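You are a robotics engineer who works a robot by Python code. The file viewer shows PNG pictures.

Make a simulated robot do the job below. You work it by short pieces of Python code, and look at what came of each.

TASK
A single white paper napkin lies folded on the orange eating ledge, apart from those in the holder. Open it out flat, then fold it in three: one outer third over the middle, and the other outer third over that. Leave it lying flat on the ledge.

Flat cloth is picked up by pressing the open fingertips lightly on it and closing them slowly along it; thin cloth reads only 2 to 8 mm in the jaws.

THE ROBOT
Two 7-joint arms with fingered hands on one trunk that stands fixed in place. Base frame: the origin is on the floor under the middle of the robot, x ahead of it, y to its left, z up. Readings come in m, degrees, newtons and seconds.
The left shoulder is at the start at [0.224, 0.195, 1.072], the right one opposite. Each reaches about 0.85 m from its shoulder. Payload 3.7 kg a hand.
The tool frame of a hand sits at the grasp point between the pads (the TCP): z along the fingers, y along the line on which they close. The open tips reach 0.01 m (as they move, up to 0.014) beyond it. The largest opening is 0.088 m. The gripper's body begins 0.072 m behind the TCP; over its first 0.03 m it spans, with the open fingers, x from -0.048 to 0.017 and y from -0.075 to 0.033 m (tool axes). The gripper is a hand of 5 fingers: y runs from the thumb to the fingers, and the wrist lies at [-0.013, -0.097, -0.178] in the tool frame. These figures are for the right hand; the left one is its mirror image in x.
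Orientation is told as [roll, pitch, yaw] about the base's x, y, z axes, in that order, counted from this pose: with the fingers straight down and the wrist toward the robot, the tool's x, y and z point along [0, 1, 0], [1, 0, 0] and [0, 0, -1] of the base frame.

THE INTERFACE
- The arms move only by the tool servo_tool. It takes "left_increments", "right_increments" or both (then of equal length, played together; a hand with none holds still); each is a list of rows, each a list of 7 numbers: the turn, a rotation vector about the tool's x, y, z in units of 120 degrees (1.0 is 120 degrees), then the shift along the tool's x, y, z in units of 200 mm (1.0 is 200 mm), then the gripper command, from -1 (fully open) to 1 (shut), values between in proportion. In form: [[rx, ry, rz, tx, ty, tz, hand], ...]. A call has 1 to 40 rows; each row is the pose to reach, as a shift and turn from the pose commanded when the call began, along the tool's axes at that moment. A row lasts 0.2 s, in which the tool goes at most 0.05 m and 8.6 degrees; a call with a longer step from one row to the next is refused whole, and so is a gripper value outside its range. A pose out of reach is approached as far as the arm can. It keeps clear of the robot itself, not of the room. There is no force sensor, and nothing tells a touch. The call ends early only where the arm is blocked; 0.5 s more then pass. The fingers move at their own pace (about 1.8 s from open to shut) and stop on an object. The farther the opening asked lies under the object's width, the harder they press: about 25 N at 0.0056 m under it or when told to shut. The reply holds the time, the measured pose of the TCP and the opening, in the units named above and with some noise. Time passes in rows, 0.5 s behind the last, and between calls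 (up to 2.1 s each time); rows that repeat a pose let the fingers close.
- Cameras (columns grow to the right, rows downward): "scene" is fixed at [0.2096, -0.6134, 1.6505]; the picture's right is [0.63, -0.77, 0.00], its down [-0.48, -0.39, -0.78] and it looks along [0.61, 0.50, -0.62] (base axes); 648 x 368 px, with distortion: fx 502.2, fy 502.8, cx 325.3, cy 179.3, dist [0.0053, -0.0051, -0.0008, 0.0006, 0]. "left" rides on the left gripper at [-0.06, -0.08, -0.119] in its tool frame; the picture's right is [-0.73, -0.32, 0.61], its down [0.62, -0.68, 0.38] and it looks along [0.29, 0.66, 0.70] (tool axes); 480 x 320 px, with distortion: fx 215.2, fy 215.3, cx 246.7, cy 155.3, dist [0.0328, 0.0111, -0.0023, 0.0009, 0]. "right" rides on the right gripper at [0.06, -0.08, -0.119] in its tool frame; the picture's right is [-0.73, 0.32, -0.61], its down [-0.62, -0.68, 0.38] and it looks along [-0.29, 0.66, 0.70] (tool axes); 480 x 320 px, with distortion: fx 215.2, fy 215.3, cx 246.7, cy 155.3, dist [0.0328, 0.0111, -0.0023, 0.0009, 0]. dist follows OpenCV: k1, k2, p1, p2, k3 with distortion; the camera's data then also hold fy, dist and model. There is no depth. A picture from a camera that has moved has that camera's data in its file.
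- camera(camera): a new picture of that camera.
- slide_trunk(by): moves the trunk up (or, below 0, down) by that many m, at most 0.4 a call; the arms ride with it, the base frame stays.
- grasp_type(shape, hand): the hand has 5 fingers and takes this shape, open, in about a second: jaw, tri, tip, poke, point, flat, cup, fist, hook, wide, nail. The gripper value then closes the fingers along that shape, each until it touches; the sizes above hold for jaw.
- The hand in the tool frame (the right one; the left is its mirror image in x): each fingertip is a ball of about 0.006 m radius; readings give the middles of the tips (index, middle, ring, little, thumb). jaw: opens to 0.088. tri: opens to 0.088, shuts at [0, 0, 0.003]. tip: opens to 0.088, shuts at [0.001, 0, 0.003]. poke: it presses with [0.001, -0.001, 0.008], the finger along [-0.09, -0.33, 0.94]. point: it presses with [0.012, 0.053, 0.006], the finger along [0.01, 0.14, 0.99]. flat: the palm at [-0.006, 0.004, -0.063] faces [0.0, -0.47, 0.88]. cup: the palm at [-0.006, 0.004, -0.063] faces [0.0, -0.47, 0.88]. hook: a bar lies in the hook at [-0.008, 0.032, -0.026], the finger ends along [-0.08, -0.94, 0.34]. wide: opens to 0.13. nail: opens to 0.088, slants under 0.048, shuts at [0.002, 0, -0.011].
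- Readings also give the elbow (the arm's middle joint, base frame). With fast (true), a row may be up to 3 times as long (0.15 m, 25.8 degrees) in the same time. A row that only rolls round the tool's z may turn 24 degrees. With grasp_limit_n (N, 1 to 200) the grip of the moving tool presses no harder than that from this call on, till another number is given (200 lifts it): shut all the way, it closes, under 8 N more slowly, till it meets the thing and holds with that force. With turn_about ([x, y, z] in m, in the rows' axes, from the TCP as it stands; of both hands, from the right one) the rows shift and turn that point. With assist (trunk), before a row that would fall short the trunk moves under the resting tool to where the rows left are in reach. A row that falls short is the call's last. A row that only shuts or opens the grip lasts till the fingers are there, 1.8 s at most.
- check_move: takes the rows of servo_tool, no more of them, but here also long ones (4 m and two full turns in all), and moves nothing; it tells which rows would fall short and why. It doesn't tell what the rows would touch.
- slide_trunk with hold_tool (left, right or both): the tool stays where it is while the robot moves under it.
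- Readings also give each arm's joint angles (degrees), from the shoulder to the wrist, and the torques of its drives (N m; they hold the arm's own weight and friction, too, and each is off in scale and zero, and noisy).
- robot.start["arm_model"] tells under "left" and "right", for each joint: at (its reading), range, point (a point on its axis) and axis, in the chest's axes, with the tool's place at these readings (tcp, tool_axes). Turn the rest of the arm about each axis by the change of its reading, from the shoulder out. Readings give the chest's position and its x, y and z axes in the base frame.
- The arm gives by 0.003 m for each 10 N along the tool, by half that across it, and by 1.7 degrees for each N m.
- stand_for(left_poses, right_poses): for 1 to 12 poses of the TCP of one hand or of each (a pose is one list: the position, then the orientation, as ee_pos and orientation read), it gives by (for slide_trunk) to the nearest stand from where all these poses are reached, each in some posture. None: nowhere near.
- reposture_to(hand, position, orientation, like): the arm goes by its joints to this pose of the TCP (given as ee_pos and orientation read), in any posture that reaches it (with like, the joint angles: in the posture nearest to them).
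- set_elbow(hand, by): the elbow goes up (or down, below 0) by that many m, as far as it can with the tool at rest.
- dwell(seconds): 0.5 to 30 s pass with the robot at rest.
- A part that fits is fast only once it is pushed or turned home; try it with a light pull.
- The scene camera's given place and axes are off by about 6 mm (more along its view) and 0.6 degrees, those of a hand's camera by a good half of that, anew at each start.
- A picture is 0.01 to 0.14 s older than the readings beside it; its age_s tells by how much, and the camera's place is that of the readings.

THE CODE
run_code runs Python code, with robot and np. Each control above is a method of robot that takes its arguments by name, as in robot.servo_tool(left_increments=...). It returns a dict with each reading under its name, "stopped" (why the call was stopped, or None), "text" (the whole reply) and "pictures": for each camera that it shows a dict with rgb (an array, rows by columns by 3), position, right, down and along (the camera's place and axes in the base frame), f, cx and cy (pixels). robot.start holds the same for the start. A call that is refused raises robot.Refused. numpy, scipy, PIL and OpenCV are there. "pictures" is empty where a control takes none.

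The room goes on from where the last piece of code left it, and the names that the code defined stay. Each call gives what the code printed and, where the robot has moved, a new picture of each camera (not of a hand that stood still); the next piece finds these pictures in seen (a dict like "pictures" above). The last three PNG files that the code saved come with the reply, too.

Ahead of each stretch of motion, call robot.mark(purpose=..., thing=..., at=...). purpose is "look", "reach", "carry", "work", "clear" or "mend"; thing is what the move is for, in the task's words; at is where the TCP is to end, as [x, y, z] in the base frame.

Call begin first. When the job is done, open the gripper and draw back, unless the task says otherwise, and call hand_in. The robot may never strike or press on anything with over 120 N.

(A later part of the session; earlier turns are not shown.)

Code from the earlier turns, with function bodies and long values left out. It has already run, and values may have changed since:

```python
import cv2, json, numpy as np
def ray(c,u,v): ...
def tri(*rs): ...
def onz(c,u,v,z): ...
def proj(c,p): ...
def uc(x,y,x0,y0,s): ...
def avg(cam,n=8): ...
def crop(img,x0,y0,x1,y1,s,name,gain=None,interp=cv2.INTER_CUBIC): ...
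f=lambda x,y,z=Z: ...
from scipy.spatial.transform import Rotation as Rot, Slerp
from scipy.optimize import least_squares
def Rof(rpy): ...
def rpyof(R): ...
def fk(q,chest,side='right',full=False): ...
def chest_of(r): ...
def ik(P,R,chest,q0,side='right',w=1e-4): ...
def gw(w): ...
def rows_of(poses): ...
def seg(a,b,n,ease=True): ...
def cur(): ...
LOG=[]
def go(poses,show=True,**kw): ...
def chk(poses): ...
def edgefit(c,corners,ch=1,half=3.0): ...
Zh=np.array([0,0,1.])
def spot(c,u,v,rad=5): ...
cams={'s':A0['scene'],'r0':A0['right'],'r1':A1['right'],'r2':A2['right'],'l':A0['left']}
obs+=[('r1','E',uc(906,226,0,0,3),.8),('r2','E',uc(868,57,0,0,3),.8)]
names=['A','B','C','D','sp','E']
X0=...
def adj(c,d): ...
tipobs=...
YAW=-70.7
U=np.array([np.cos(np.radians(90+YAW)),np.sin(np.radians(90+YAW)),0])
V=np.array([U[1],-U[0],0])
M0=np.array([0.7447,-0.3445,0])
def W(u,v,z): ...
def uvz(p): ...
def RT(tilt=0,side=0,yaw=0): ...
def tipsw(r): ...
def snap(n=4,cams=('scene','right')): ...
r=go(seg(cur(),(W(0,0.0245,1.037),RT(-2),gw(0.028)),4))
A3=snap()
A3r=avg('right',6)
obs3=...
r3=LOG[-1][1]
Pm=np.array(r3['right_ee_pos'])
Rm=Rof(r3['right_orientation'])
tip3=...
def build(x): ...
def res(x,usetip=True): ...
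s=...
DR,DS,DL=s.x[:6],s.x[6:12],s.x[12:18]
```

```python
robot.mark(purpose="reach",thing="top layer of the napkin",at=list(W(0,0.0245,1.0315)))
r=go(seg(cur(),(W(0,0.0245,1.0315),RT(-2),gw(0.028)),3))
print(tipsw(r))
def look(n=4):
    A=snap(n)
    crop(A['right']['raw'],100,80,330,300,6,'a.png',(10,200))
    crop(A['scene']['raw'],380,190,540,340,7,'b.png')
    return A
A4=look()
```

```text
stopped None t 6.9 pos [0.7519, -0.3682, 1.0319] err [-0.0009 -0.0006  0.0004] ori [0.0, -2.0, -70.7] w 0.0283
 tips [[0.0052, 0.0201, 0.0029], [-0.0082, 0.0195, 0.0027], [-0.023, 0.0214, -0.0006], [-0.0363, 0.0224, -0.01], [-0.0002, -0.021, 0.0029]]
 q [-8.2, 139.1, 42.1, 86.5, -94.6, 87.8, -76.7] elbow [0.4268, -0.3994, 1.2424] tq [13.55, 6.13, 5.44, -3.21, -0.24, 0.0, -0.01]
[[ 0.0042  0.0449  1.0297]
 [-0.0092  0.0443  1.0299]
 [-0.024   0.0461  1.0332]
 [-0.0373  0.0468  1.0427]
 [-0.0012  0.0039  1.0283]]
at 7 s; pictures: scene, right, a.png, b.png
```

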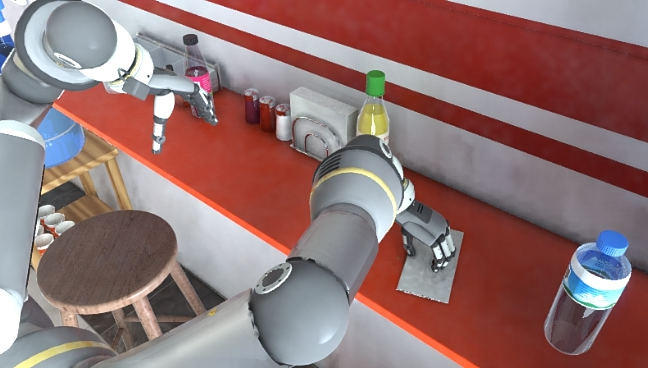

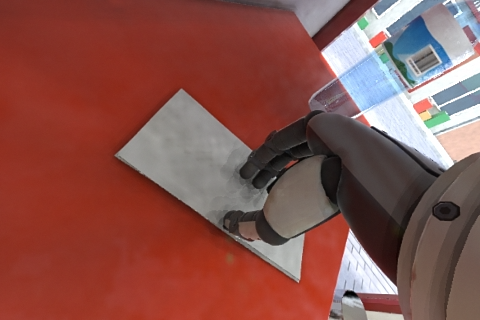

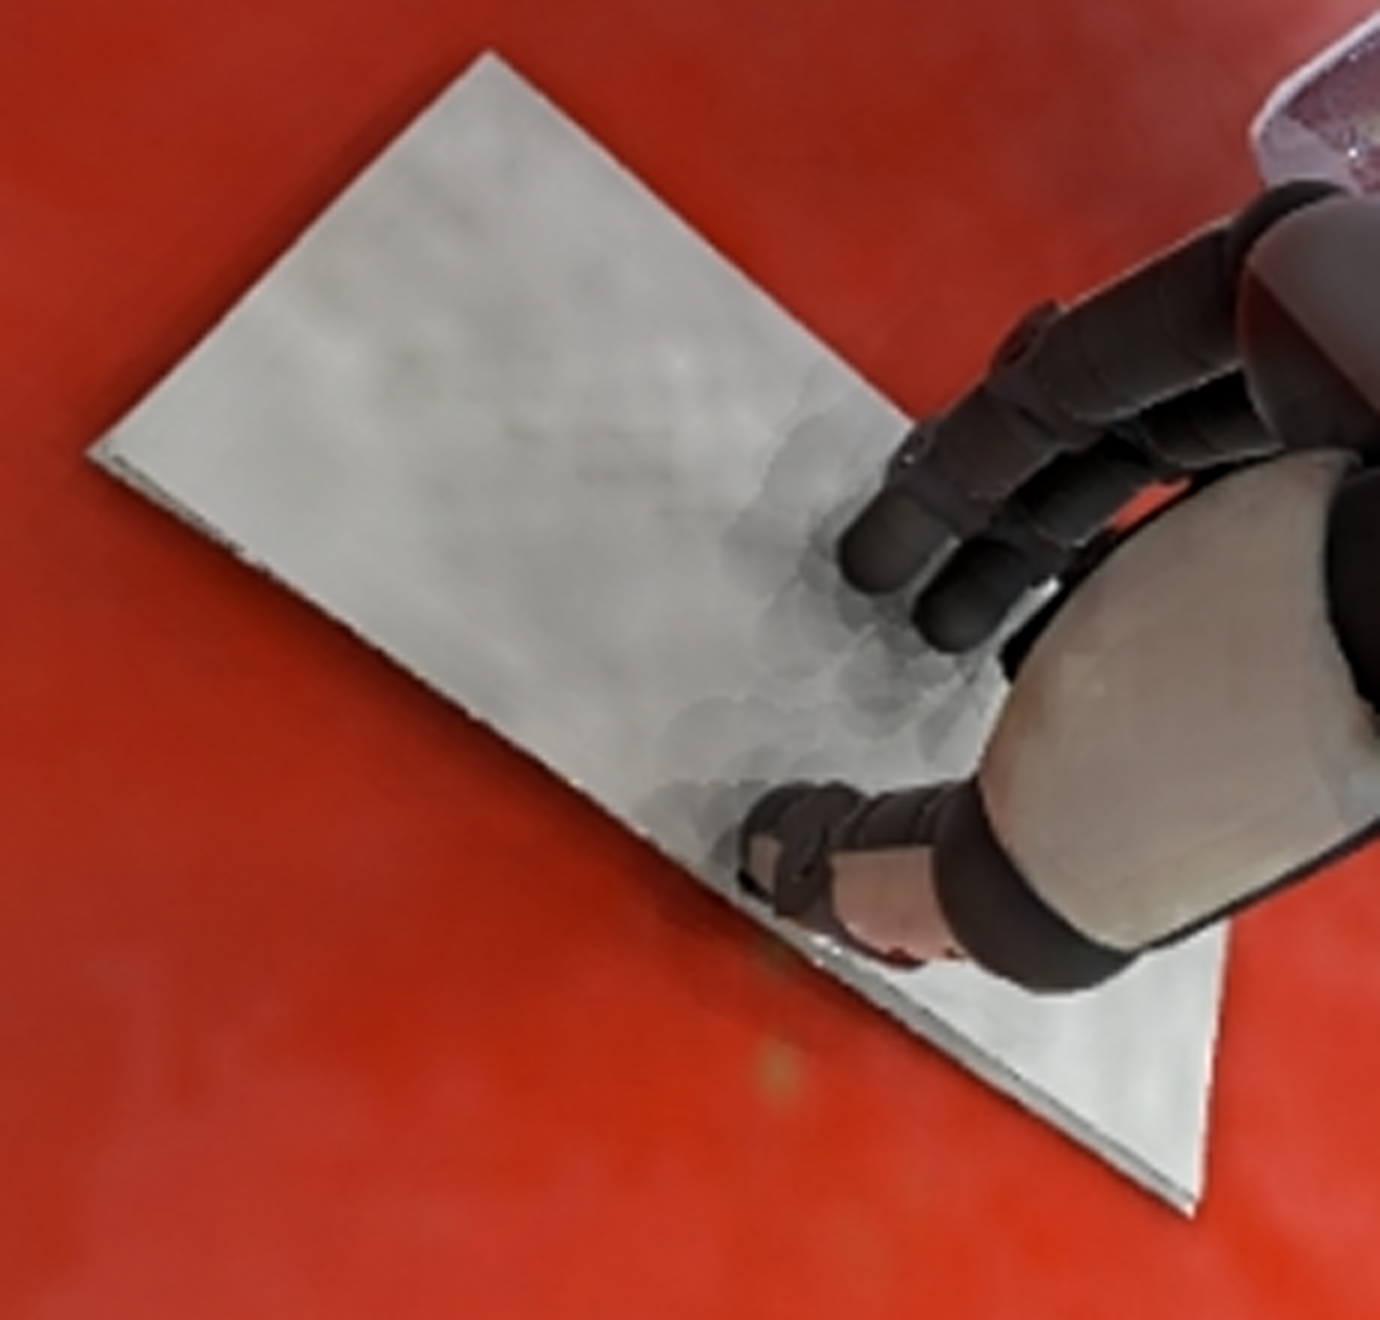

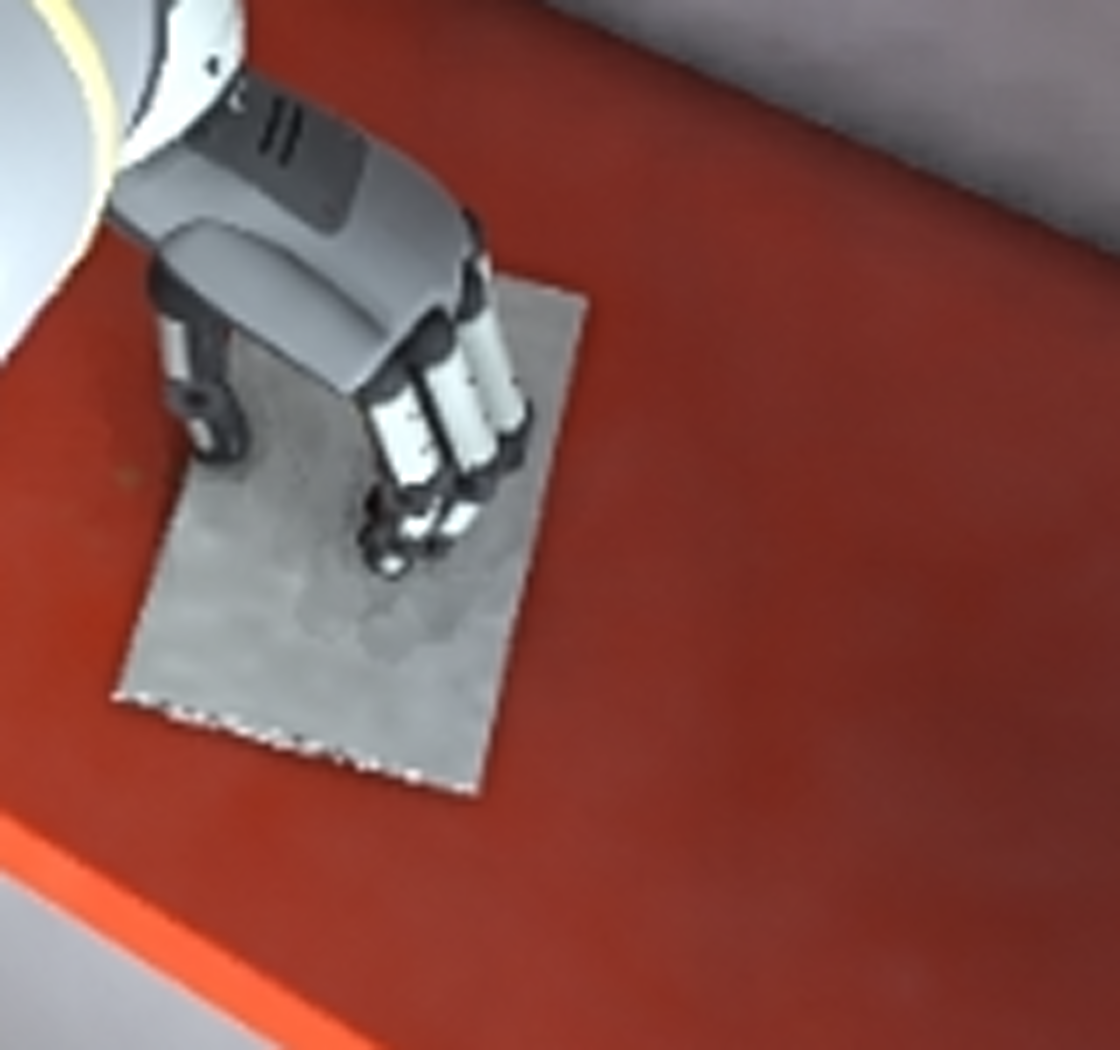

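```python
robot.mark(purpose="work",thing="pinch the napkin's top layer",at=list(W(0,0.0365,1.0315)))
ps=[(W(0,0.0245+(0.028-w)/2,1.0315),RT(-2),gw(w)) for w in (0.024,0.020,0.016)]
r=go(ps)
print(tipsw(r))
A5=look()
```

```text
stopped None t 8.7 pos [0.7546, -0.3734, 1.0318] err [-0.0002 -0.0001  0.0003] ori [0.0, -2.0, -70.7] w 0.0147
 tips [[0.0049, 0.0135, 0.0028], [-0.0089, 0.0136, 0.003], [-0.0232, 0.0141, -0.0004], [-0.0364, 0.016, -0.0094], [-0.0002, -0.0143, 0.0033]]
 q [-8.3, 138.9, 41.9, 85.7, -94.7, 87.4, -77.5] elbow [0.4286, -0.3999, 1.2401] tq [14.1, 6.48, 5.71, -2.94, -0.15, 0.01, -0.06]
[[ 0.0047  0.0441  1.0295]
 [-0.0091  0.0442  1.0293]
 [-0.0234  0.0446  1.0327]
 [-0.0366  0.0462  1.0418]
 [-0.0004  0.0164  1.028 ]]
at 9 s; pictures: scene, right, a.png, b.png
```

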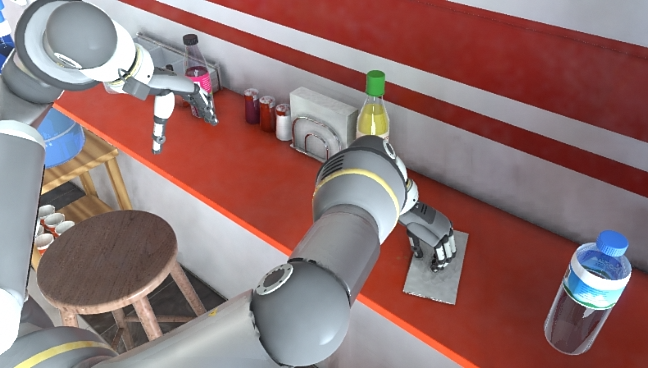

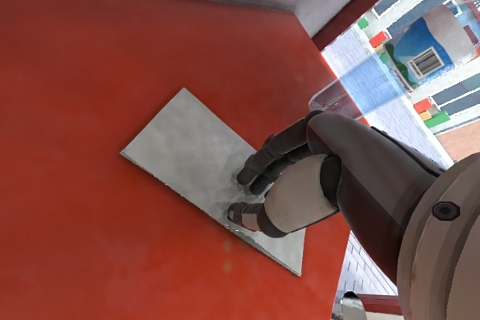

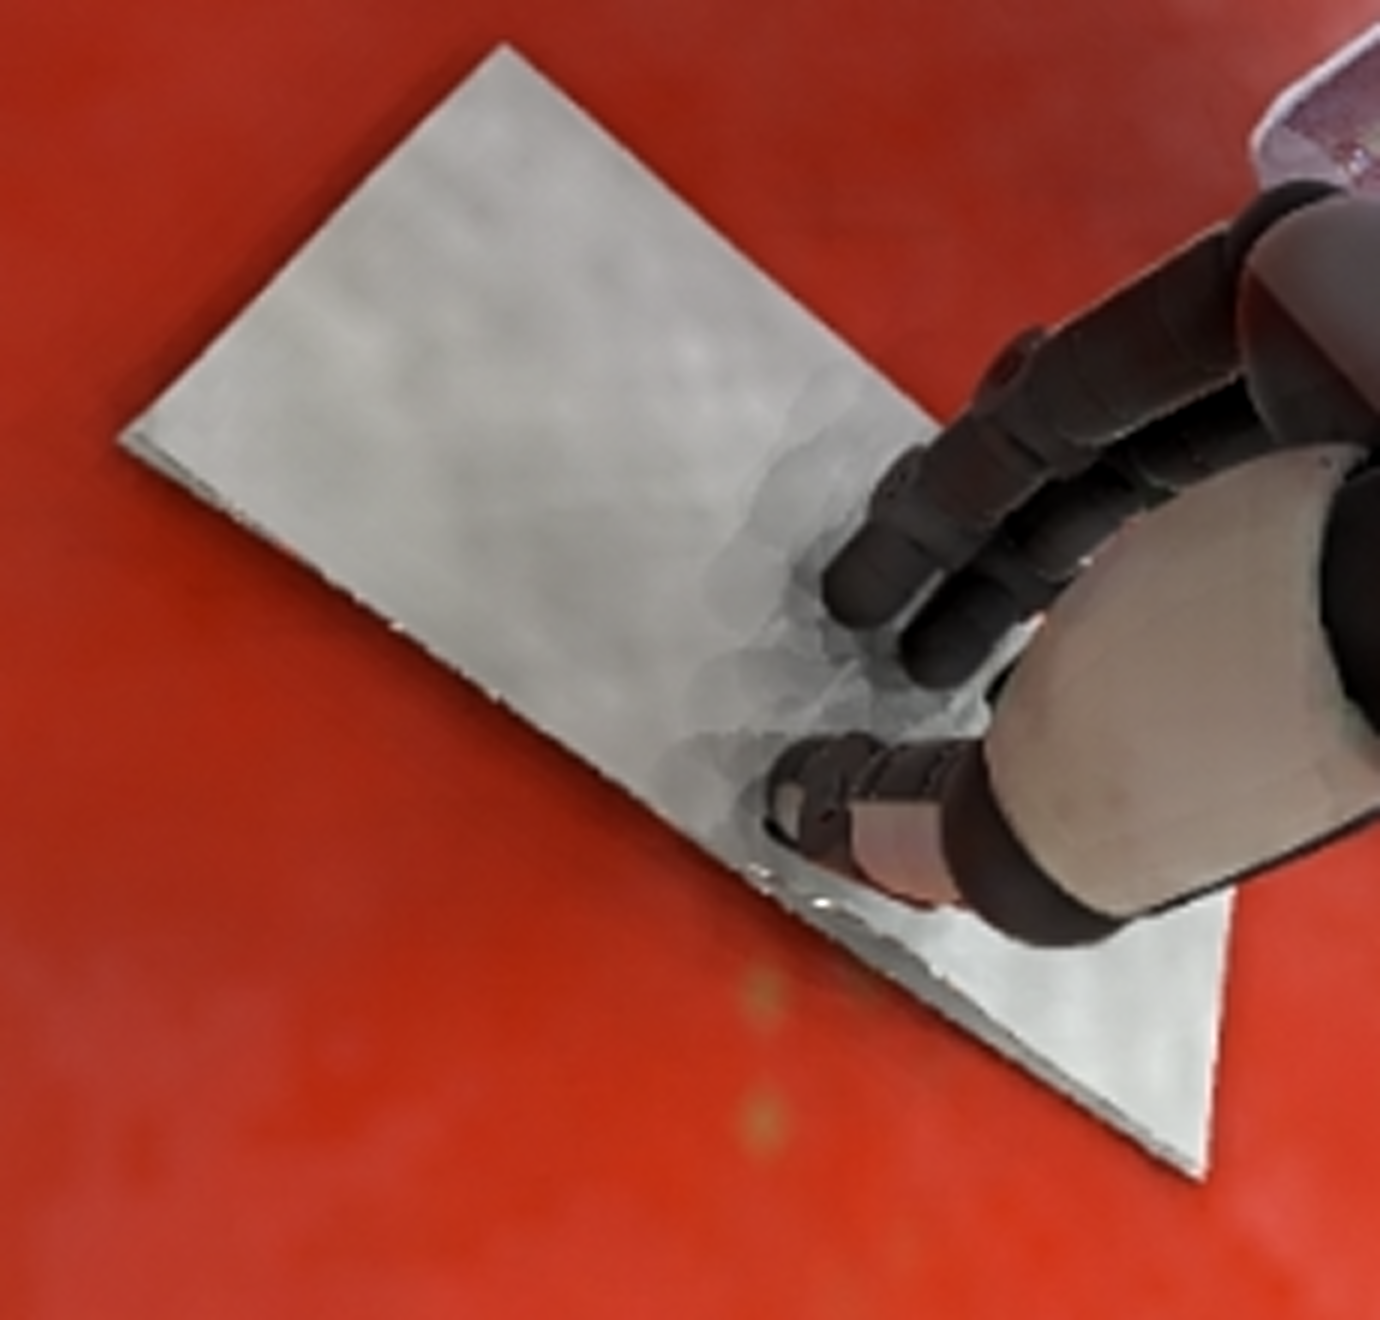

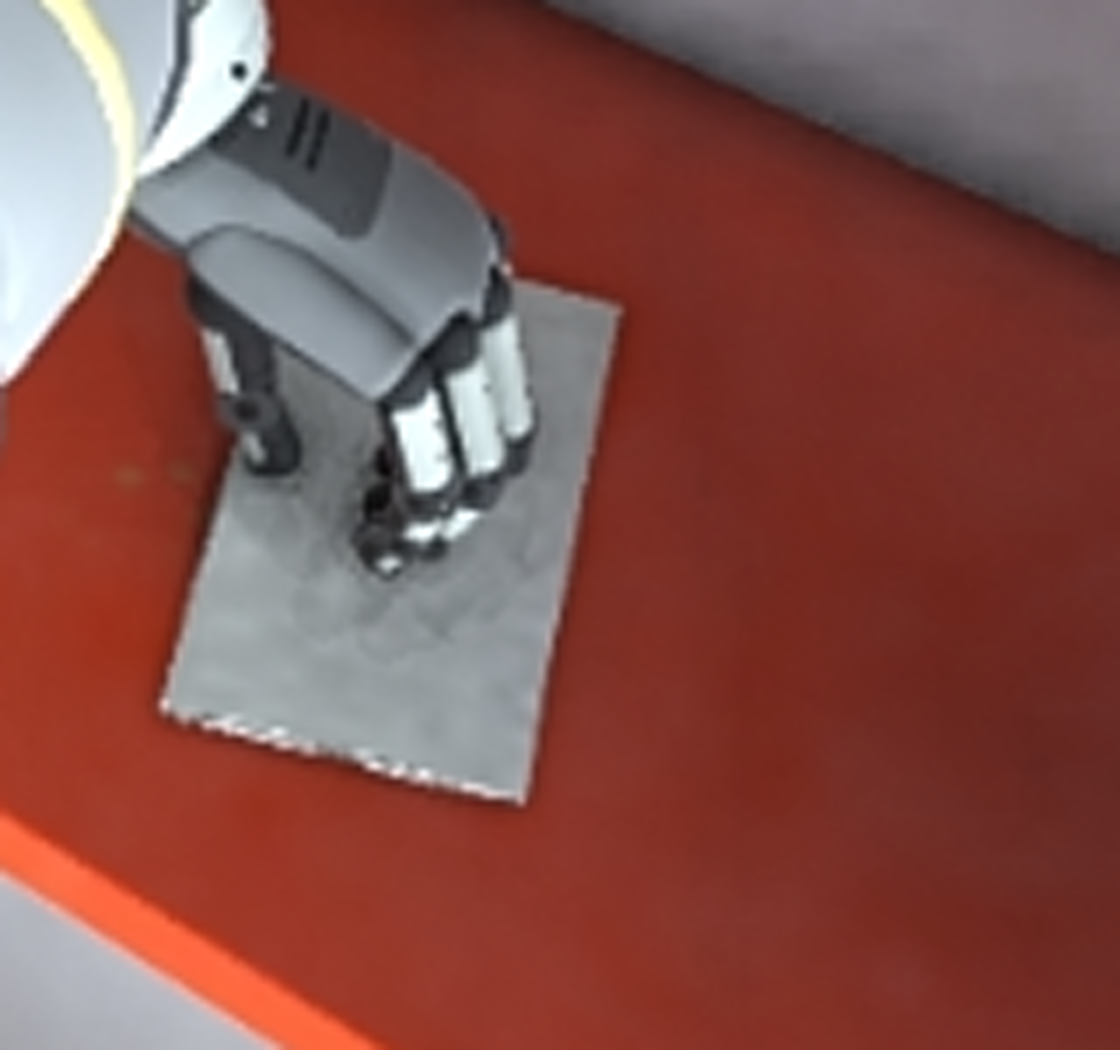

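```python
B=avg('right',10)
crop(B['raw'],205,200,315,285,13,'a.png',(20,200))
crop(B['raw'],110,140,225,230,12,'b.png',(20,170))
Lc=avg('left',8)
crop(Lc['raw'],375,0,480,40,14,'c.png',(10,160))
for n,p in [('A',uc(115,438,100,80,6)),('B',uc(504,41,100,80,6)),('D',uc(1205,1184,100,80,6))]:
    print(n,uvz(onz(A5['right'],*p,1.0215)))
```

```text
A [0.0809 0.0079 1.0215]
B [0.0835 0.0871 1.0215]
D [-0.0784  0.0088  1.0215]
at 9 s; pictures: a.png, b.png, c.png
```

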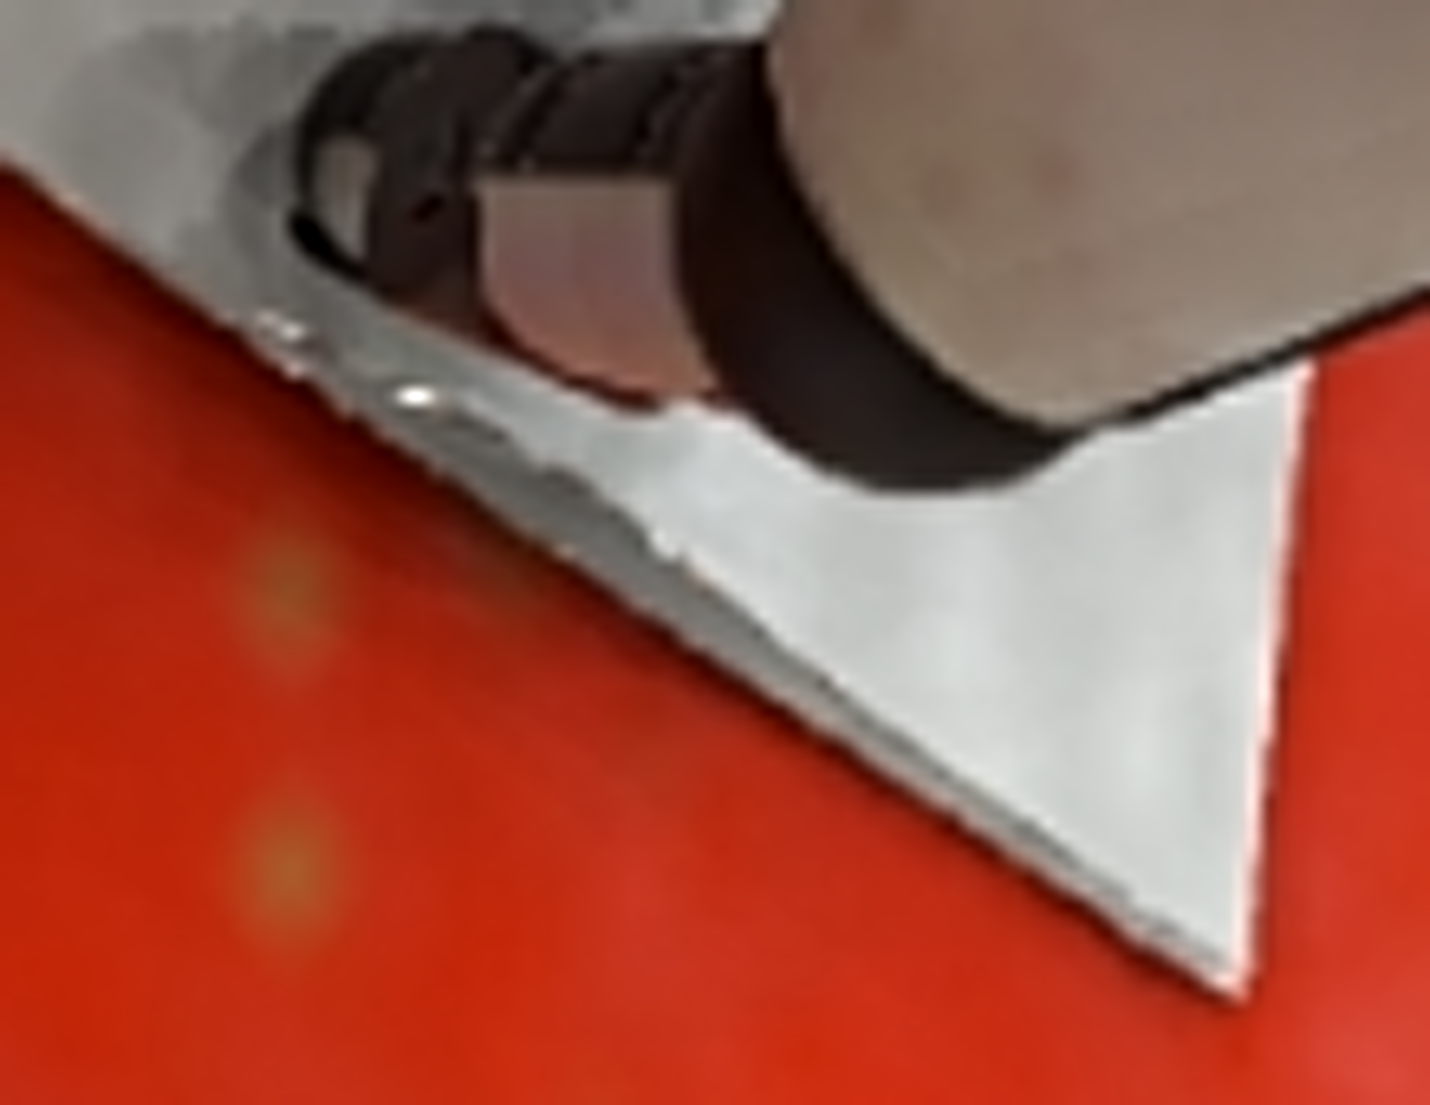

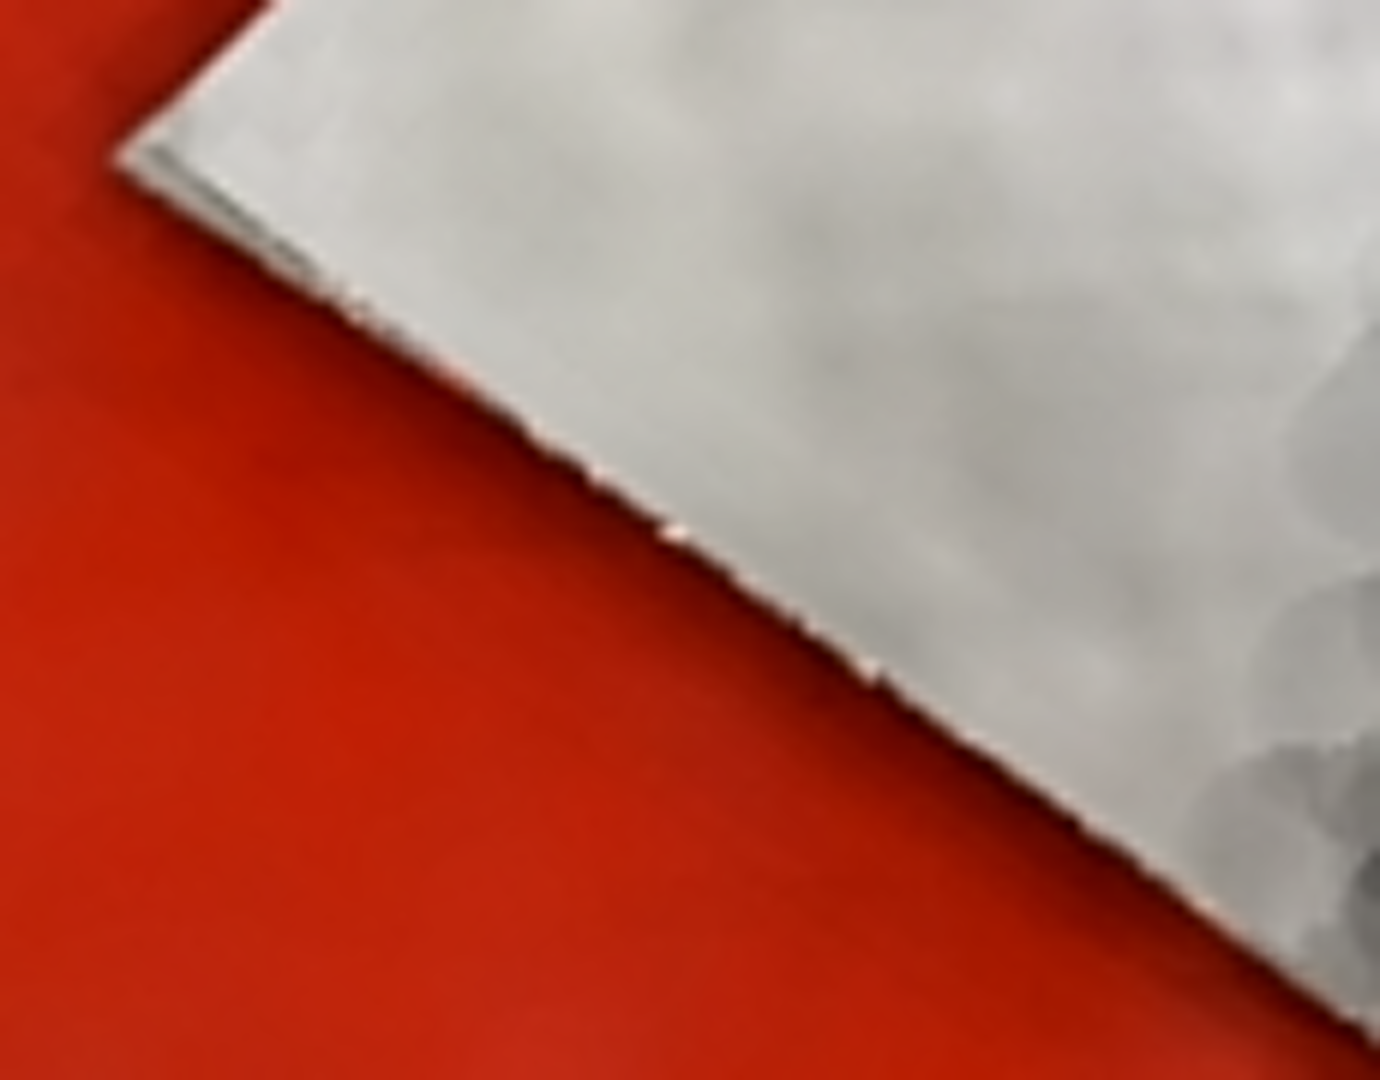

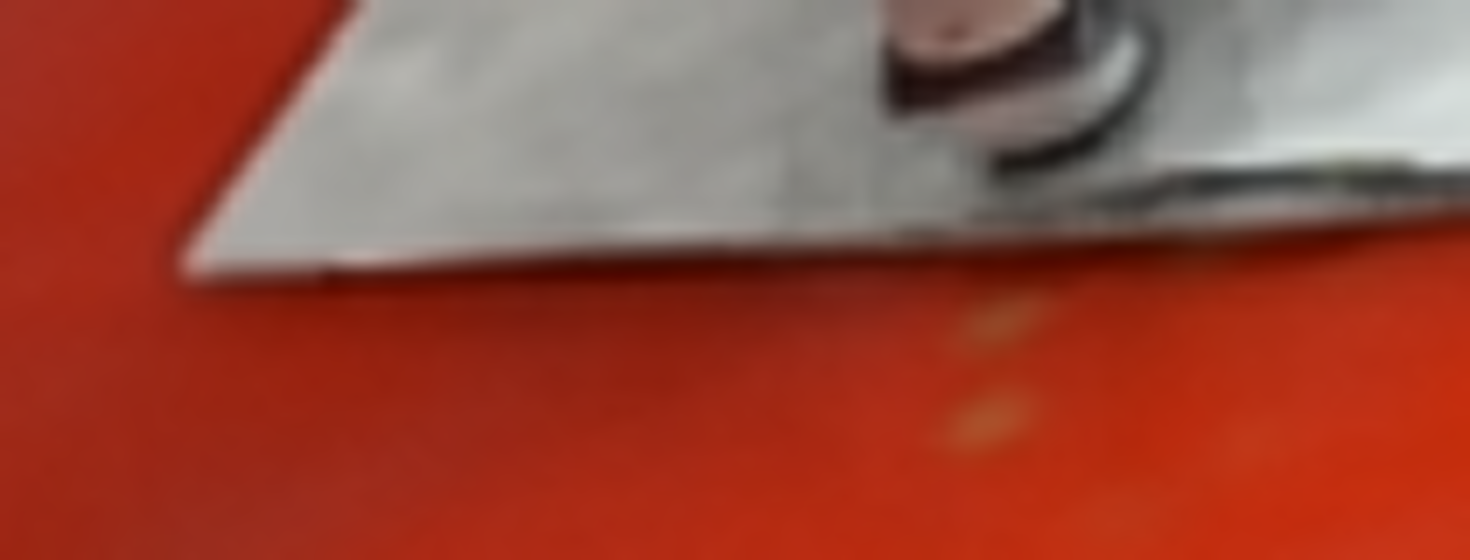

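```python
robot.mark(purpose="mend",thing="pinch the napkin's top layer",at=list(W(0,0.034,1.0307)))
ps=[(W(0,0.0315,1.0317),RT(-2),gw(0.022)),(W(0,0.033,1.0319),RT(-2),gw(0.028)),(W(0,0.0345,1.0319),RT(-1.5),gw(0.034)),(W(0,0.0345,1.0312),RT(-0.5),gw(0.034)),(W(0,0.0345,1.0307),RT(0.3),gw(0.034))]
r=go(ps)
print(tipsw(r))
A6=look()
```

```text
stopped None t 10.3 pos [0.7578, -0.3767, 1.0305] err [ 0.0017  0.0004 -0.0002] ori [0.1, 0.3, -70.8] w 0.0258
 tips [[0.0047, 0.0152, 0.002], [-0.0084, 0.0176, 0.0024], [-0.0232, 0.0176, -0.0002], [-0.0367, 0.0188, -0.0105], [0.0011, -0.0102, -0.0004]]
 q [-8.9, 138.3, 42.4, 83.8, -92.9, 86.8, -79.6] elbow [0.4261, -0.3992, 1.2369] tq [14.71, 5.89, 5.85, -3.0, -0.38, 0.0, 0.01]
[[ 0.0064  0.0499  1.0284]
 [-0.0067  0.0523  1.028 ]
 [-0.0215  0.0523  1.0306]
 [-0.035   0.0535  1.0408]
 [ 0.0028  0.0245  1.031 ]]
at 10 s; pictures: scene, right, a.png, b.png
```

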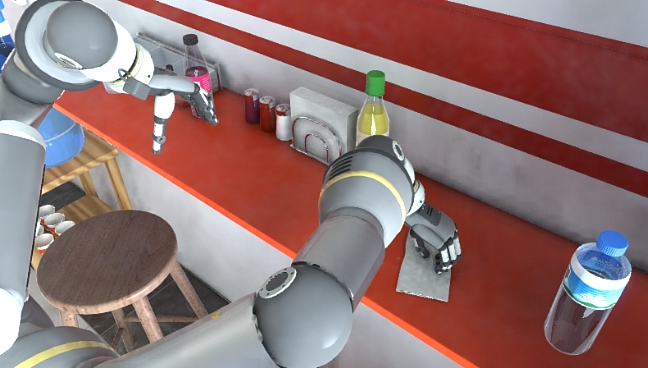

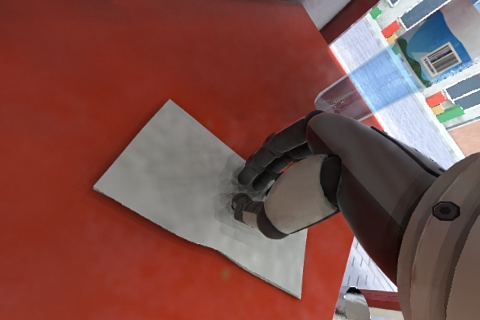

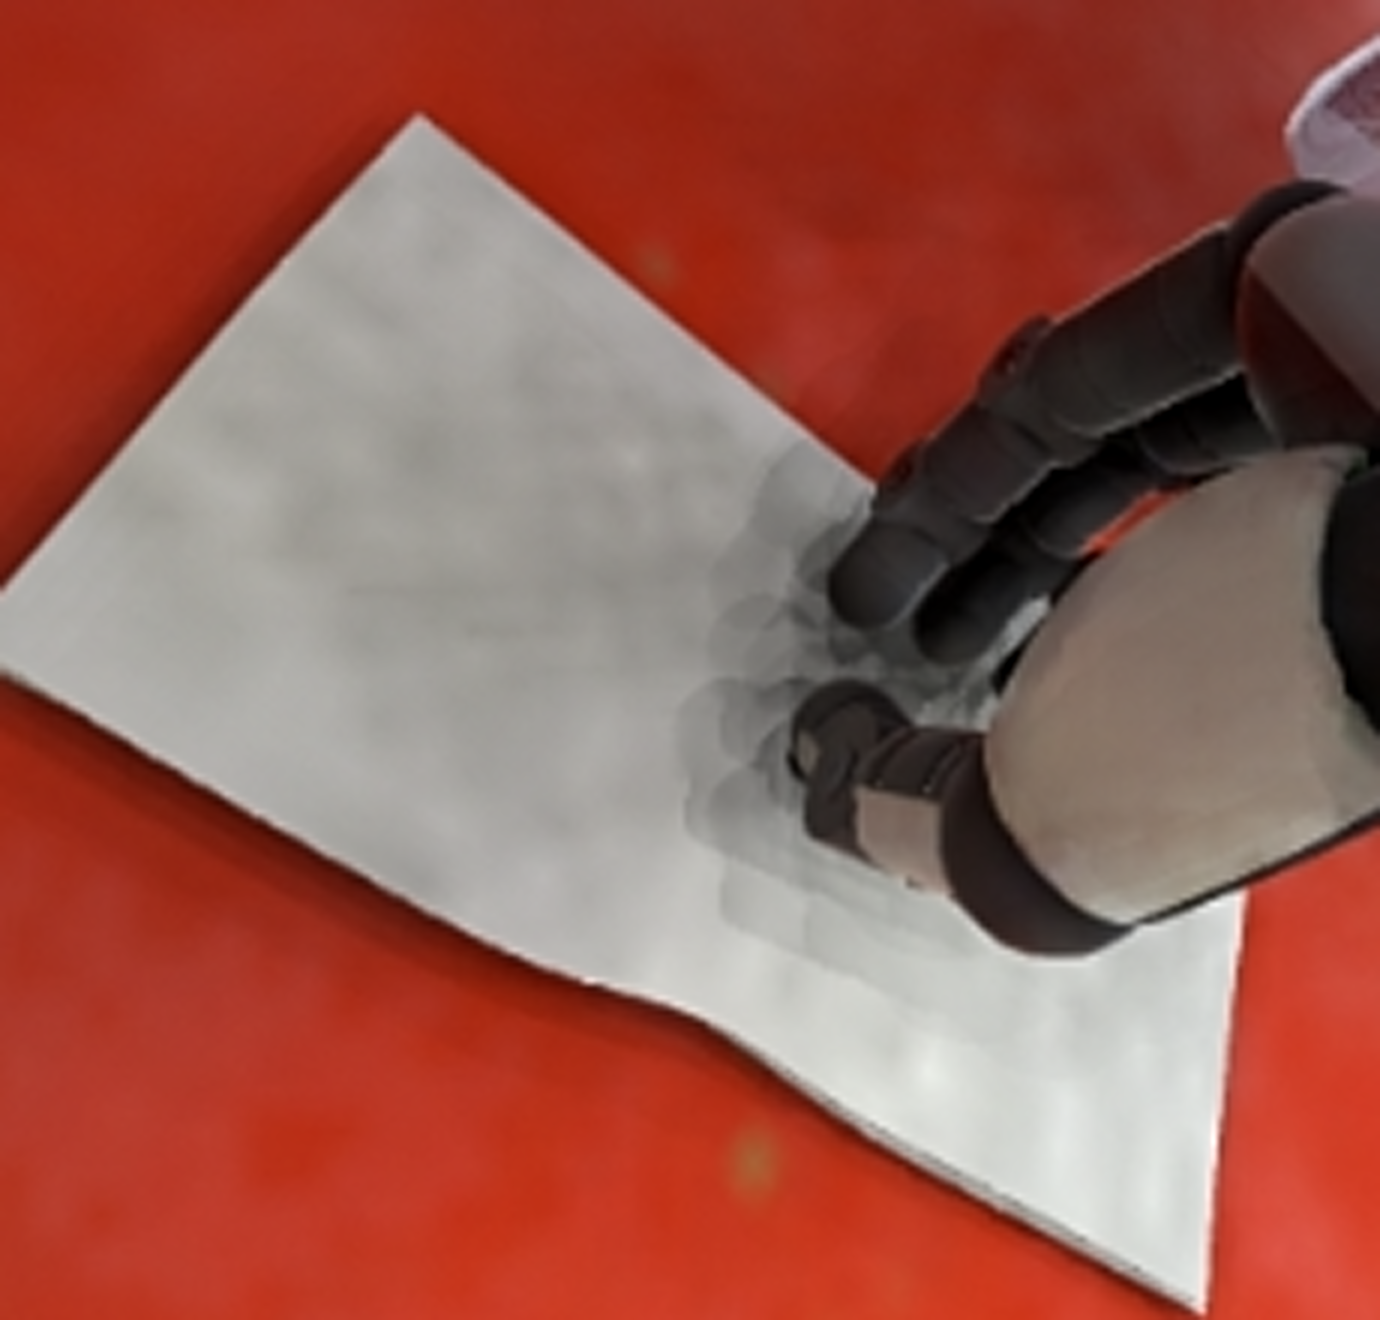

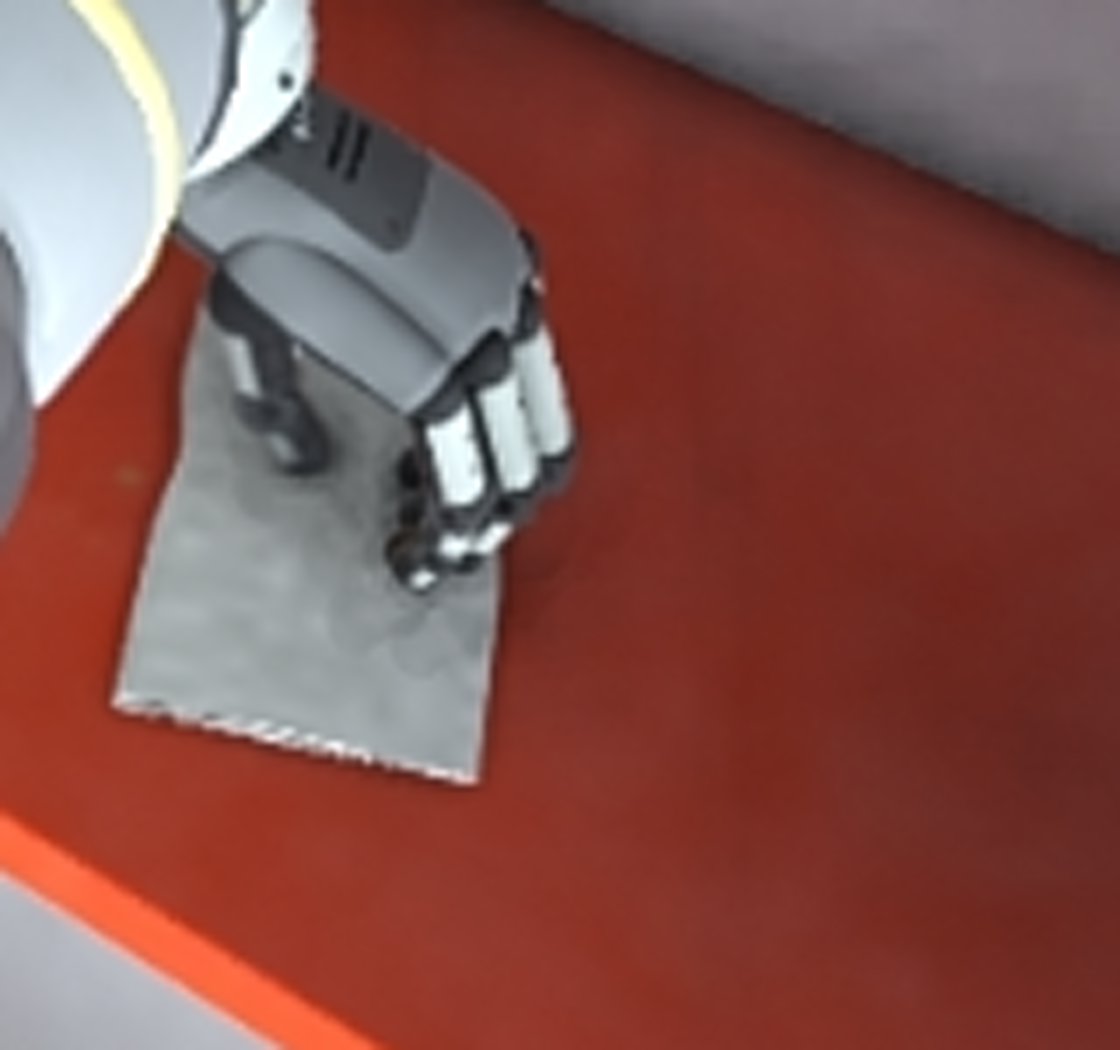

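```python
r=robot.dwell(seconds=0.5);print(r['text']);print(tipsw(r))
def look(n=4):
    A=snap(n)
    crop(A['right']['raw'],70,70,340,320,5,'a.png',(10,200))
    crop(A['scene']['raw'],370,190,540,340,7,'b.png')
    return A
A6=look()
Lc=avg('left',4)
crop(Lc['raw'],360,0,480,60,12,'c.png',(10,160))
```

```text
time: 11.2
left_ee_pos: [0.5635, -0.0513, 1.2356]
left_orientation: [0.1, 0.0, 0.0]
left_width: 0.0876
left_shape: jaw
left_fingertips: [[-0.0043, 0.0483, 0.0025], [0.0089, 0.0493, 0.0028], [0.0223, 0.0496, 0.0005], [0.0362, 0.0486, -0.0158], [-0.0009, -0.0501, 0.0012]]
left_joint angles: [160.7, 11.1, -64.3, 94.5, -90.9, 115.2, -97.4]
left_joint torques: [11.82, 1.4, 6.15, -2.81, -0.48, -0.05, -0.03]
left_elbow: [0.4918, 0.234, 1.2664]
right_ee_pos: [0.7571, -0.378, 1.0313]
right_orientation: [0.1, 0.3, -70.8]
right_width: 0.036
right_shape: jaw
right_fingertips: [[0.005, 0.0238, 0.0038], [-0.0093, 0.0238, 0.0026], [-0.0226, 0.0237, 0.0001], [-0.035, 0.0245, -0.0102], [0.0006, -0.0247, 0.0021]]
right_joint angles: [-8.8, 138.3, 42.4, 83.7, -92.9, 86.8, -79.7]
right_joint torques: [14.04, 6.29, 5.83, -3.14, -0.15, -0.04, -0.03]
right_elbow: [0.4259, -0.4053, 1.2415]
trunk travel left (down, up): [-0.1, 0.316]
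chest position: [0.2085, 0.0002, 1.0832]
chest axes: [[0.8035, 0.0, -0.5954], [0.0, 1.0, 0.0], [0.5954, 0.0, 0.8035]]
[[ 0.0056  0.0595  1.0274]
 [-0.0087  0.0595  1.0286]
 [-0.022   0.0594  1.031 ]
 [-0.0344  0.0602  1.0413]
 [ 0.0013  0.011   1.0293]]
at 11 s; pictures: scene, right, a.png, b.png, c.png
```

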